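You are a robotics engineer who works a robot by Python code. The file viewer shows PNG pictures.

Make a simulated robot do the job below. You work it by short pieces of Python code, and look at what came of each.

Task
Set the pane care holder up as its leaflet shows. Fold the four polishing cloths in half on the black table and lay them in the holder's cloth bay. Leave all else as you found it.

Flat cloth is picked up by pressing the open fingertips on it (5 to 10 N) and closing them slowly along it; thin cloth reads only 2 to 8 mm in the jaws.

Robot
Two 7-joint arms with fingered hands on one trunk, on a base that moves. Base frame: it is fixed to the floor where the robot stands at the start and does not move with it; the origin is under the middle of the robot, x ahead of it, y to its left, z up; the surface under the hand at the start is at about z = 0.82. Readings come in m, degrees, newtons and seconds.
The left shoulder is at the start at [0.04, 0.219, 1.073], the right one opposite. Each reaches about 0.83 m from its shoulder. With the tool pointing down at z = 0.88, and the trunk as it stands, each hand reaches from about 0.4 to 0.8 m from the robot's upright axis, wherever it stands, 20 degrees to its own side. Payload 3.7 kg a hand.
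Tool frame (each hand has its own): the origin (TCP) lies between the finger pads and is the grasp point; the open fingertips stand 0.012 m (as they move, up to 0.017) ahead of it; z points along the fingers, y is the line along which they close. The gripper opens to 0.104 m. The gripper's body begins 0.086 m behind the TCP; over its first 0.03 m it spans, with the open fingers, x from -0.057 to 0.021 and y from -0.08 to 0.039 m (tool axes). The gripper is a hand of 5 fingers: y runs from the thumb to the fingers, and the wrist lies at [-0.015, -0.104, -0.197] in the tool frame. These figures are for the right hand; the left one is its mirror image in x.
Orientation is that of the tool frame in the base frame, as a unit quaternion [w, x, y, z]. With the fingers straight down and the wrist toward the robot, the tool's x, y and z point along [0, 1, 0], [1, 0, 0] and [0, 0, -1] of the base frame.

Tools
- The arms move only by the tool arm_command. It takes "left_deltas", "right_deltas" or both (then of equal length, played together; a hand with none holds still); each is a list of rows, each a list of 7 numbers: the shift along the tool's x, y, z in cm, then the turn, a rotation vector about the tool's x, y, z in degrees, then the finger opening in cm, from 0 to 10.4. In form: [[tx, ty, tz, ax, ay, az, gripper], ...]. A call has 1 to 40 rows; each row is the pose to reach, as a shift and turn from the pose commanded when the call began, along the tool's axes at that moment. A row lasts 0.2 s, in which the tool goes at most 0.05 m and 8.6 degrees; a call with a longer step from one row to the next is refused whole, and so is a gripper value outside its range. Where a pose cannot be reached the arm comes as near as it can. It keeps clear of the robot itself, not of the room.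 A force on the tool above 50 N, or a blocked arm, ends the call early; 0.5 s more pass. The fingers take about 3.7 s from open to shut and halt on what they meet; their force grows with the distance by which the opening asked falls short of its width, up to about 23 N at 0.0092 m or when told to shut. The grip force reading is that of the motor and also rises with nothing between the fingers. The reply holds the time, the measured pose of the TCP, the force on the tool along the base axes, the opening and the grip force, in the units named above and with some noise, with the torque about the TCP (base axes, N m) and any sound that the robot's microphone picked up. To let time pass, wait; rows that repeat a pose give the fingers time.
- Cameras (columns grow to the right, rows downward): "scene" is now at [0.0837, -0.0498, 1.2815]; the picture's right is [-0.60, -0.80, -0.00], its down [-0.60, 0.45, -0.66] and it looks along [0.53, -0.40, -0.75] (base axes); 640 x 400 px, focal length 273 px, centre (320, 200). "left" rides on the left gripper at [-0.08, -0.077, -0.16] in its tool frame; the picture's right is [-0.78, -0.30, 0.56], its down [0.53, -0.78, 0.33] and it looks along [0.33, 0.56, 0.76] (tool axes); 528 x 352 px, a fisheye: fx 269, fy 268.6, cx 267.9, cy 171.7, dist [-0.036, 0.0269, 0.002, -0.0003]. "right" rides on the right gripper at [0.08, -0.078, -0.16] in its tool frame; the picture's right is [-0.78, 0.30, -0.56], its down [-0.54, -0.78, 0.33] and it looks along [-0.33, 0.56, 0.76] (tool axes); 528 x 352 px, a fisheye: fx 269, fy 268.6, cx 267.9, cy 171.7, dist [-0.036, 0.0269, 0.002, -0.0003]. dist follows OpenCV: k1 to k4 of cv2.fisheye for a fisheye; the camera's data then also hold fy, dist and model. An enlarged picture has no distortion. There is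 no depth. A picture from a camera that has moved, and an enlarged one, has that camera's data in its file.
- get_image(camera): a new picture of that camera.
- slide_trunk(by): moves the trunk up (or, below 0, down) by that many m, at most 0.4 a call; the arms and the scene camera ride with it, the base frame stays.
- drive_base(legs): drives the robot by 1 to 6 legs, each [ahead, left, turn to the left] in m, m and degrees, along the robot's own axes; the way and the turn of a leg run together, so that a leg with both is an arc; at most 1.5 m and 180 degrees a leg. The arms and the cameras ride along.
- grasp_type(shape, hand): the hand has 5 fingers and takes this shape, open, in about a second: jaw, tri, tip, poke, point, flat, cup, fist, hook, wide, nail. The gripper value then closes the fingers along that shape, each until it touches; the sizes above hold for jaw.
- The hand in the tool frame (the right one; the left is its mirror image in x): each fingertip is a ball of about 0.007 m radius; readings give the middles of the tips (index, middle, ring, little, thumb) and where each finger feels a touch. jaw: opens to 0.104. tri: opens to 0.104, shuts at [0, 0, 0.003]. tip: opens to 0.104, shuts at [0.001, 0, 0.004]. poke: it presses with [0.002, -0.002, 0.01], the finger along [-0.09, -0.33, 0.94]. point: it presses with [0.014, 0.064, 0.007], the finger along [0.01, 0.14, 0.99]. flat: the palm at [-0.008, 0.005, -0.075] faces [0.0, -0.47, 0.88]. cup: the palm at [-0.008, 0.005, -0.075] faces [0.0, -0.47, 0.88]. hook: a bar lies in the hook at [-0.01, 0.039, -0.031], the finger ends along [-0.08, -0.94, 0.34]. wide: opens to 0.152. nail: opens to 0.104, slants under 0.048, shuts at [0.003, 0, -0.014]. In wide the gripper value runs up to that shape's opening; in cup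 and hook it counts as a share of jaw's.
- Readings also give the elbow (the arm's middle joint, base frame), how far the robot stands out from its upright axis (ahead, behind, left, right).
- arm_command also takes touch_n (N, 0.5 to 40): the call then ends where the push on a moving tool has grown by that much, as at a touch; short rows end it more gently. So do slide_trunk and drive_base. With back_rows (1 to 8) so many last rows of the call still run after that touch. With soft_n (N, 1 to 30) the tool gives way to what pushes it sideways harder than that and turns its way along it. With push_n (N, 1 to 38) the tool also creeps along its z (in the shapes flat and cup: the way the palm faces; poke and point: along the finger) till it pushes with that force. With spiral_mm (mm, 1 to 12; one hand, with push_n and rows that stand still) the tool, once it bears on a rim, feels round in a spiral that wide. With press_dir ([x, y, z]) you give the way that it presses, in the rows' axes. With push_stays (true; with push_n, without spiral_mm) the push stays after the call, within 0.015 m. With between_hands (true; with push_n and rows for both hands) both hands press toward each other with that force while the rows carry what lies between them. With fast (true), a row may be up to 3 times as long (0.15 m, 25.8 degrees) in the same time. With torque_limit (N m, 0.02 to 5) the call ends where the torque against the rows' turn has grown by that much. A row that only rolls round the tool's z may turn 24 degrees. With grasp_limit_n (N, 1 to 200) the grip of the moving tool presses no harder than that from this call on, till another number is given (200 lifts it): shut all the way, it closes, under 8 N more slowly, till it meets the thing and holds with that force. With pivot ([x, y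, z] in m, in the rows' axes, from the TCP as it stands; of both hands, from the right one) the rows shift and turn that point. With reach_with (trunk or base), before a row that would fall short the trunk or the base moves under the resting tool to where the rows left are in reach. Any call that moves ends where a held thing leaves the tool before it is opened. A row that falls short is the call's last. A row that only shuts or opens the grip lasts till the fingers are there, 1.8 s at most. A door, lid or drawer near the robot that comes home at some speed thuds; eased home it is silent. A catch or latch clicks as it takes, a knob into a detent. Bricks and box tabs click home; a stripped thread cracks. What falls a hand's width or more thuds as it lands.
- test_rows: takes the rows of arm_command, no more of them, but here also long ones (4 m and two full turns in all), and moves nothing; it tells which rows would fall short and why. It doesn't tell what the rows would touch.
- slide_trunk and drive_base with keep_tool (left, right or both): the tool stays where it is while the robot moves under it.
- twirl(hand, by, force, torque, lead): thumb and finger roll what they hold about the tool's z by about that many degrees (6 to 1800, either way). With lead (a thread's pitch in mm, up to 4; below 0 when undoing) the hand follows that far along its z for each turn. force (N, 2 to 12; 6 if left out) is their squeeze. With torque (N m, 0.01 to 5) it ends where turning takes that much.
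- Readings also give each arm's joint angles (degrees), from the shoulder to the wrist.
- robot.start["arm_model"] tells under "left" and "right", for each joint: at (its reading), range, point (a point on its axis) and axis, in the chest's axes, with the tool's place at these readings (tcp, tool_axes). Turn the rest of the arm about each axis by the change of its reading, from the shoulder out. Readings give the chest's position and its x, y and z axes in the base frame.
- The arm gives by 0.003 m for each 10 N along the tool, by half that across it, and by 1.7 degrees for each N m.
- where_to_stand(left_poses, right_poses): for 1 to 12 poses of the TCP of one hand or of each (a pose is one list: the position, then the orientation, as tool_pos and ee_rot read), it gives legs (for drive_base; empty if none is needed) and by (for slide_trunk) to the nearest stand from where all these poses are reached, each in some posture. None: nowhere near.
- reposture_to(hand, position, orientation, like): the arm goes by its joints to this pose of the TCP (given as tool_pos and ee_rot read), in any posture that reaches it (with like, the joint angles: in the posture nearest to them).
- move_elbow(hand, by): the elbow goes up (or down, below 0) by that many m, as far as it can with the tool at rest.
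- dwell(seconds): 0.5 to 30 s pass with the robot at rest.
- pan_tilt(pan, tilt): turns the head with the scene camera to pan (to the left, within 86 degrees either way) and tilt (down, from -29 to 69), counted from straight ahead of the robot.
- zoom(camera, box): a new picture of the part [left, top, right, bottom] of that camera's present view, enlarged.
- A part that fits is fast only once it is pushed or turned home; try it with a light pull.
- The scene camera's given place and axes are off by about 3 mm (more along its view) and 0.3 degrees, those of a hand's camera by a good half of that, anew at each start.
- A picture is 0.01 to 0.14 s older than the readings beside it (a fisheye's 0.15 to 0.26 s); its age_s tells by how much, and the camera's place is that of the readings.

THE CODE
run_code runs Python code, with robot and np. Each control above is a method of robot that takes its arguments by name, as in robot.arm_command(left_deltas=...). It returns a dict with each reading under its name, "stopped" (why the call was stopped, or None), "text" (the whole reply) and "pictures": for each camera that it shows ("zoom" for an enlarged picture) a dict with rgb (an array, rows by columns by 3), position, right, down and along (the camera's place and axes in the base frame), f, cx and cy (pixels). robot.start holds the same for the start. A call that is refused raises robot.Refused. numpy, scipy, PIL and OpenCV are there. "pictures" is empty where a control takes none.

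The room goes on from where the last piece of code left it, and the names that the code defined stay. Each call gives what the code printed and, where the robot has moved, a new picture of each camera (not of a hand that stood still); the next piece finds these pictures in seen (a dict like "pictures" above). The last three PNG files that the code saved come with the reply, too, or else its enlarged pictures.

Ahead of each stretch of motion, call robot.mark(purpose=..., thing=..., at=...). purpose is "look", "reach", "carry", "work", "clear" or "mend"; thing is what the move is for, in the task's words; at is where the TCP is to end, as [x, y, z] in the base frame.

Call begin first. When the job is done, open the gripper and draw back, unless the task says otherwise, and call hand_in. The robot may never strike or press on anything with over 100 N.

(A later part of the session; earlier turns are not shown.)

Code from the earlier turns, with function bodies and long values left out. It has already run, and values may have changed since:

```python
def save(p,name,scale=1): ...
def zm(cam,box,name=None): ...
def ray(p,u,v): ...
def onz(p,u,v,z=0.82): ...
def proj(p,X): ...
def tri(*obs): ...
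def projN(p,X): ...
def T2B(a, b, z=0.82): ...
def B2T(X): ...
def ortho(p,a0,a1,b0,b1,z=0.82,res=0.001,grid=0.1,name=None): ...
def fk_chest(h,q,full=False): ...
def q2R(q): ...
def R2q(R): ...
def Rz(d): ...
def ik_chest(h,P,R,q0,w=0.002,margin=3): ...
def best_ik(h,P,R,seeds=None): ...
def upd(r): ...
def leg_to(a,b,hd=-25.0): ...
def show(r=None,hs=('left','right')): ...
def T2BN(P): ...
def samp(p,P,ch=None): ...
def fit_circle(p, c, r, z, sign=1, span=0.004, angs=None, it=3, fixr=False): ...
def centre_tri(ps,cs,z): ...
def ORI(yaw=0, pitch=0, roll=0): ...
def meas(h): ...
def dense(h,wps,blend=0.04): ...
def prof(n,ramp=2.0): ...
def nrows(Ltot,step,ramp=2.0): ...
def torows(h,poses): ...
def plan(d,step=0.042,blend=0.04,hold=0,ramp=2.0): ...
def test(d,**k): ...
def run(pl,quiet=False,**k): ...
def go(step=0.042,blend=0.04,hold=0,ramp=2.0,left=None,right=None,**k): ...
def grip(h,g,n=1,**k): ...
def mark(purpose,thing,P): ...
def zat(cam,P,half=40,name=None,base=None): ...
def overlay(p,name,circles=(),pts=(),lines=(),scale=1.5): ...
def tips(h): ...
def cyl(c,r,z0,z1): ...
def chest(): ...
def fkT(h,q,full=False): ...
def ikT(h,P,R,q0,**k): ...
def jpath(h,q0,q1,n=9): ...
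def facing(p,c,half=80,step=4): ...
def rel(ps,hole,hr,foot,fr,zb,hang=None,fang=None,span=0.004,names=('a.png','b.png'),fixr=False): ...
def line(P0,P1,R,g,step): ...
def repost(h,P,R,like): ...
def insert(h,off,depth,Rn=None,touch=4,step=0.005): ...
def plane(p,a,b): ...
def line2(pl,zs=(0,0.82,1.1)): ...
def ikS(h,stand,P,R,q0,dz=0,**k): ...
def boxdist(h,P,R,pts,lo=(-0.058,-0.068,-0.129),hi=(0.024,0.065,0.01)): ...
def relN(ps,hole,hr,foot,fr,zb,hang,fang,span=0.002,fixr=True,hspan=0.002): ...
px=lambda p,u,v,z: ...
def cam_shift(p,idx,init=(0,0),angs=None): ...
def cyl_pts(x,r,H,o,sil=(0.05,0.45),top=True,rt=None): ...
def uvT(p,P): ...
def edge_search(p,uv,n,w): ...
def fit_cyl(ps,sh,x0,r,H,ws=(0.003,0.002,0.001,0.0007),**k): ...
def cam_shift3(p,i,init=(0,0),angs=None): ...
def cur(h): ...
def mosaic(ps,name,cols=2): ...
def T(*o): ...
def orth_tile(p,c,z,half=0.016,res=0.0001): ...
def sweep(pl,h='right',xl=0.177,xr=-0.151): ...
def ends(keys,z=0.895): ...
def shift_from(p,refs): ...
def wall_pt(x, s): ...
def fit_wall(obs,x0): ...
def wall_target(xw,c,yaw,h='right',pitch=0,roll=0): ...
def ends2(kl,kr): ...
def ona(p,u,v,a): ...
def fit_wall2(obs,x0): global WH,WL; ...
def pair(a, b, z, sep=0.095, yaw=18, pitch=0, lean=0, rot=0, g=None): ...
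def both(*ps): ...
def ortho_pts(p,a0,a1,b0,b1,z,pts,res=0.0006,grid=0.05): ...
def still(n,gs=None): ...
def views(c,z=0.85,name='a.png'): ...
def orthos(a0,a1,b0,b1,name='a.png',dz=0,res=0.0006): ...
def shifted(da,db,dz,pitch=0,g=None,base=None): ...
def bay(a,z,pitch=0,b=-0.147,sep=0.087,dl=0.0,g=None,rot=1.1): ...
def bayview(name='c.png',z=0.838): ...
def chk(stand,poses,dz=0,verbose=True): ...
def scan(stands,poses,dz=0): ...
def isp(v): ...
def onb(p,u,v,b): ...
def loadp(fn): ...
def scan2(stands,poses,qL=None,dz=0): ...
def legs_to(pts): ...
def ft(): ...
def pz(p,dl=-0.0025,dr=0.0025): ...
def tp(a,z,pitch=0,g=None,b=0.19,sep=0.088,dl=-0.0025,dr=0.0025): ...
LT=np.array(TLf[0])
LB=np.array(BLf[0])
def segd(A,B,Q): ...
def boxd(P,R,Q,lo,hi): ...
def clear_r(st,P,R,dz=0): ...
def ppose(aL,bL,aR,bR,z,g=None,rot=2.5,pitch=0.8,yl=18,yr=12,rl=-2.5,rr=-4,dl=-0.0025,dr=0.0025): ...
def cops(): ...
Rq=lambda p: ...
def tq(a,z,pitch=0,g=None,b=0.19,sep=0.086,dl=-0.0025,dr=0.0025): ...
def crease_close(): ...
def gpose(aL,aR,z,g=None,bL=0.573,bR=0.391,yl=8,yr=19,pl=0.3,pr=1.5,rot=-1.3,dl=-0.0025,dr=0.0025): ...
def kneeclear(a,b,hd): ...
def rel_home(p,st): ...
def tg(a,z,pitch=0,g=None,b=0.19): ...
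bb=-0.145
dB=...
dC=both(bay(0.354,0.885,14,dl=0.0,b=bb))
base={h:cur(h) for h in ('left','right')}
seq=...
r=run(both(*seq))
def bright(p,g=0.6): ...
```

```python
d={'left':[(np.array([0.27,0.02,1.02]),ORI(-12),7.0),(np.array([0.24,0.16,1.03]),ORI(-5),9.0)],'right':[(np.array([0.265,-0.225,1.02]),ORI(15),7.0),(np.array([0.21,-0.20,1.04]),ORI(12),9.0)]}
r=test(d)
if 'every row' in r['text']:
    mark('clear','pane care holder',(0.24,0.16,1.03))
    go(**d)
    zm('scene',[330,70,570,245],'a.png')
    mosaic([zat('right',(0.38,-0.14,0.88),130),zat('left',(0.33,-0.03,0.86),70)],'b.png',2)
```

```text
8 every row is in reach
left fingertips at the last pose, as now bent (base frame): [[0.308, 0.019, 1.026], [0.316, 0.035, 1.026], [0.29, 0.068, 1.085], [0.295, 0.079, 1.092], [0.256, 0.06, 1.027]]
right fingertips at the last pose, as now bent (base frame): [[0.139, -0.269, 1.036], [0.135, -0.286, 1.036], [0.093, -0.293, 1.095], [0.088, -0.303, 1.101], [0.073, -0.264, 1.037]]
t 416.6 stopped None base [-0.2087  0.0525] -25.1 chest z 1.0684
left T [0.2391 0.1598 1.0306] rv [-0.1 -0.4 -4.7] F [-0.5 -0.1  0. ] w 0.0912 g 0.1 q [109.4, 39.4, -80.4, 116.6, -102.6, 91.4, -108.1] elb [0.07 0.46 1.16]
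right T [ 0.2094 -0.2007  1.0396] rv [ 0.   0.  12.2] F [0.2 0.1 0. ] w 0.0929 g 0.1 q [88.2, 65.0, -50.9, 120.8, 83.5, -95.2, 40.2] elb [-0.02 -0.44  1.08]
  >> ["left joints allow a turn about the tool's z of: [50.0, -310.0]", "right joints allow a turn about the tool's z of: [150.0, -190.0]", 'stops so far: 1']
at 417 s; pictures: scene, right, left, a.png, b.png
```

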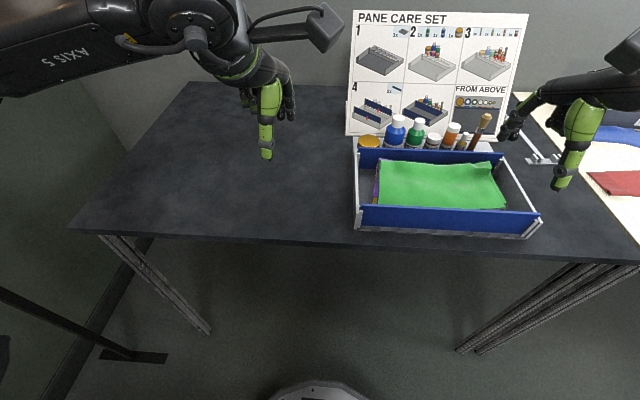

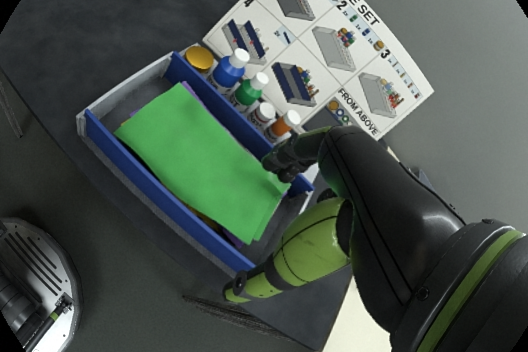

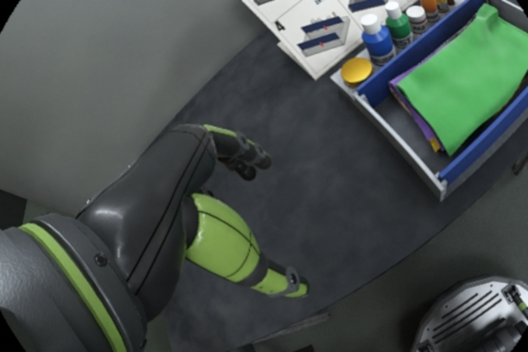

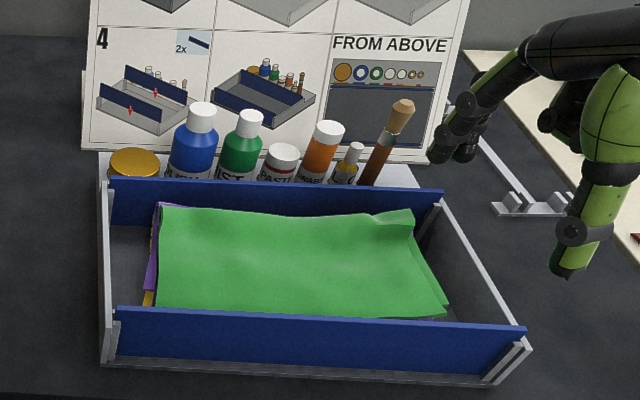

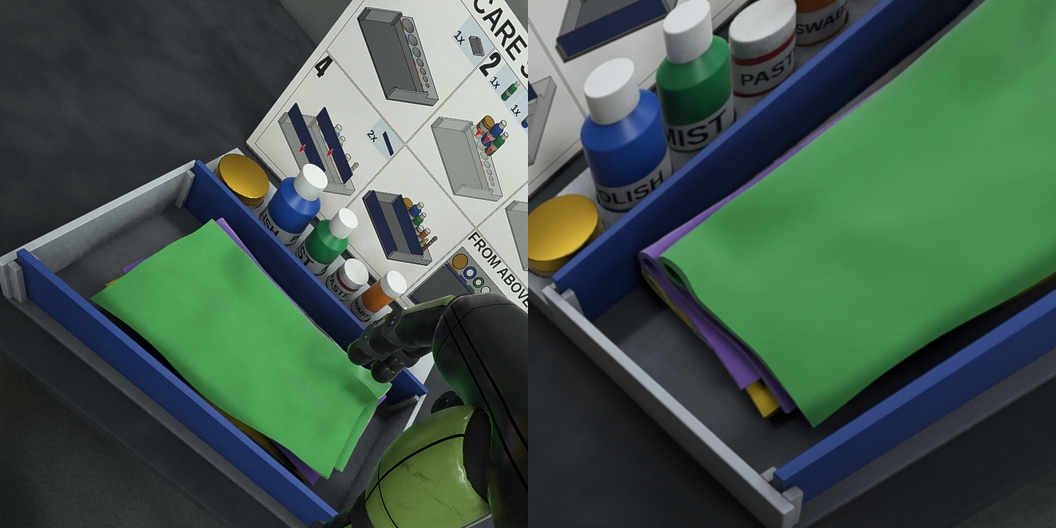

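```python
PS=robot.get_image(camera='scene')['pictures']['scene']
z=zm('scene',[330,70,570,245]); 
print('leaflet bottom-left',B2T(onz(z,80,150,0.825)).round(3),'was',LB.round(3))
print('leaflet top-left',ona(PS,352.5,11,0.6946).round(3),'was',LT.round(3))
for nm,uv,a in (('front L',(118,309),0.229),('front R',(527,330),0.234),('rear L',(111,178),0.402),('rear R',(444,190),0.408)):
    print(nm,ona(z,*uv,a).round(3))
mosaic([zm('scene',[345,135,425,240]),zm('scene',[470,135,550,245])],'a.png',2)
```

```text
leaflet bottom-left [0.543 0.05  0.825] was [0.542 0.049 0.825]
leaflet top-left [0.695 0.053 1.086] was [0.695 0.051 1.088]
front L [0.229 0.015 0.89 ]
front R [ 0.234 -0.308  0.891]
rear L [0.402 0.02  0.891]
rear R [ 0.408 -0.304  0.893]
at 417 s; pictures: a.png
```

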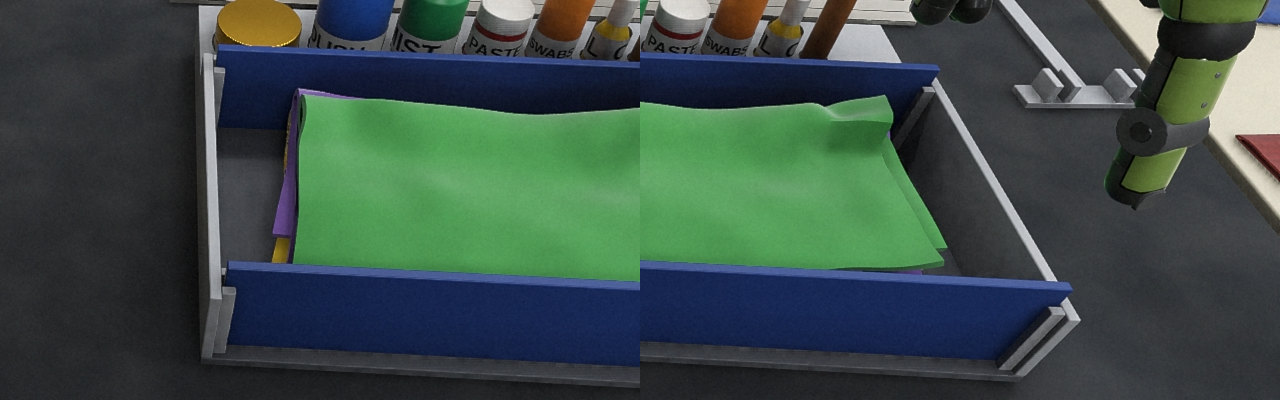

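Request:
hand_in()

```text
Handed in.
```

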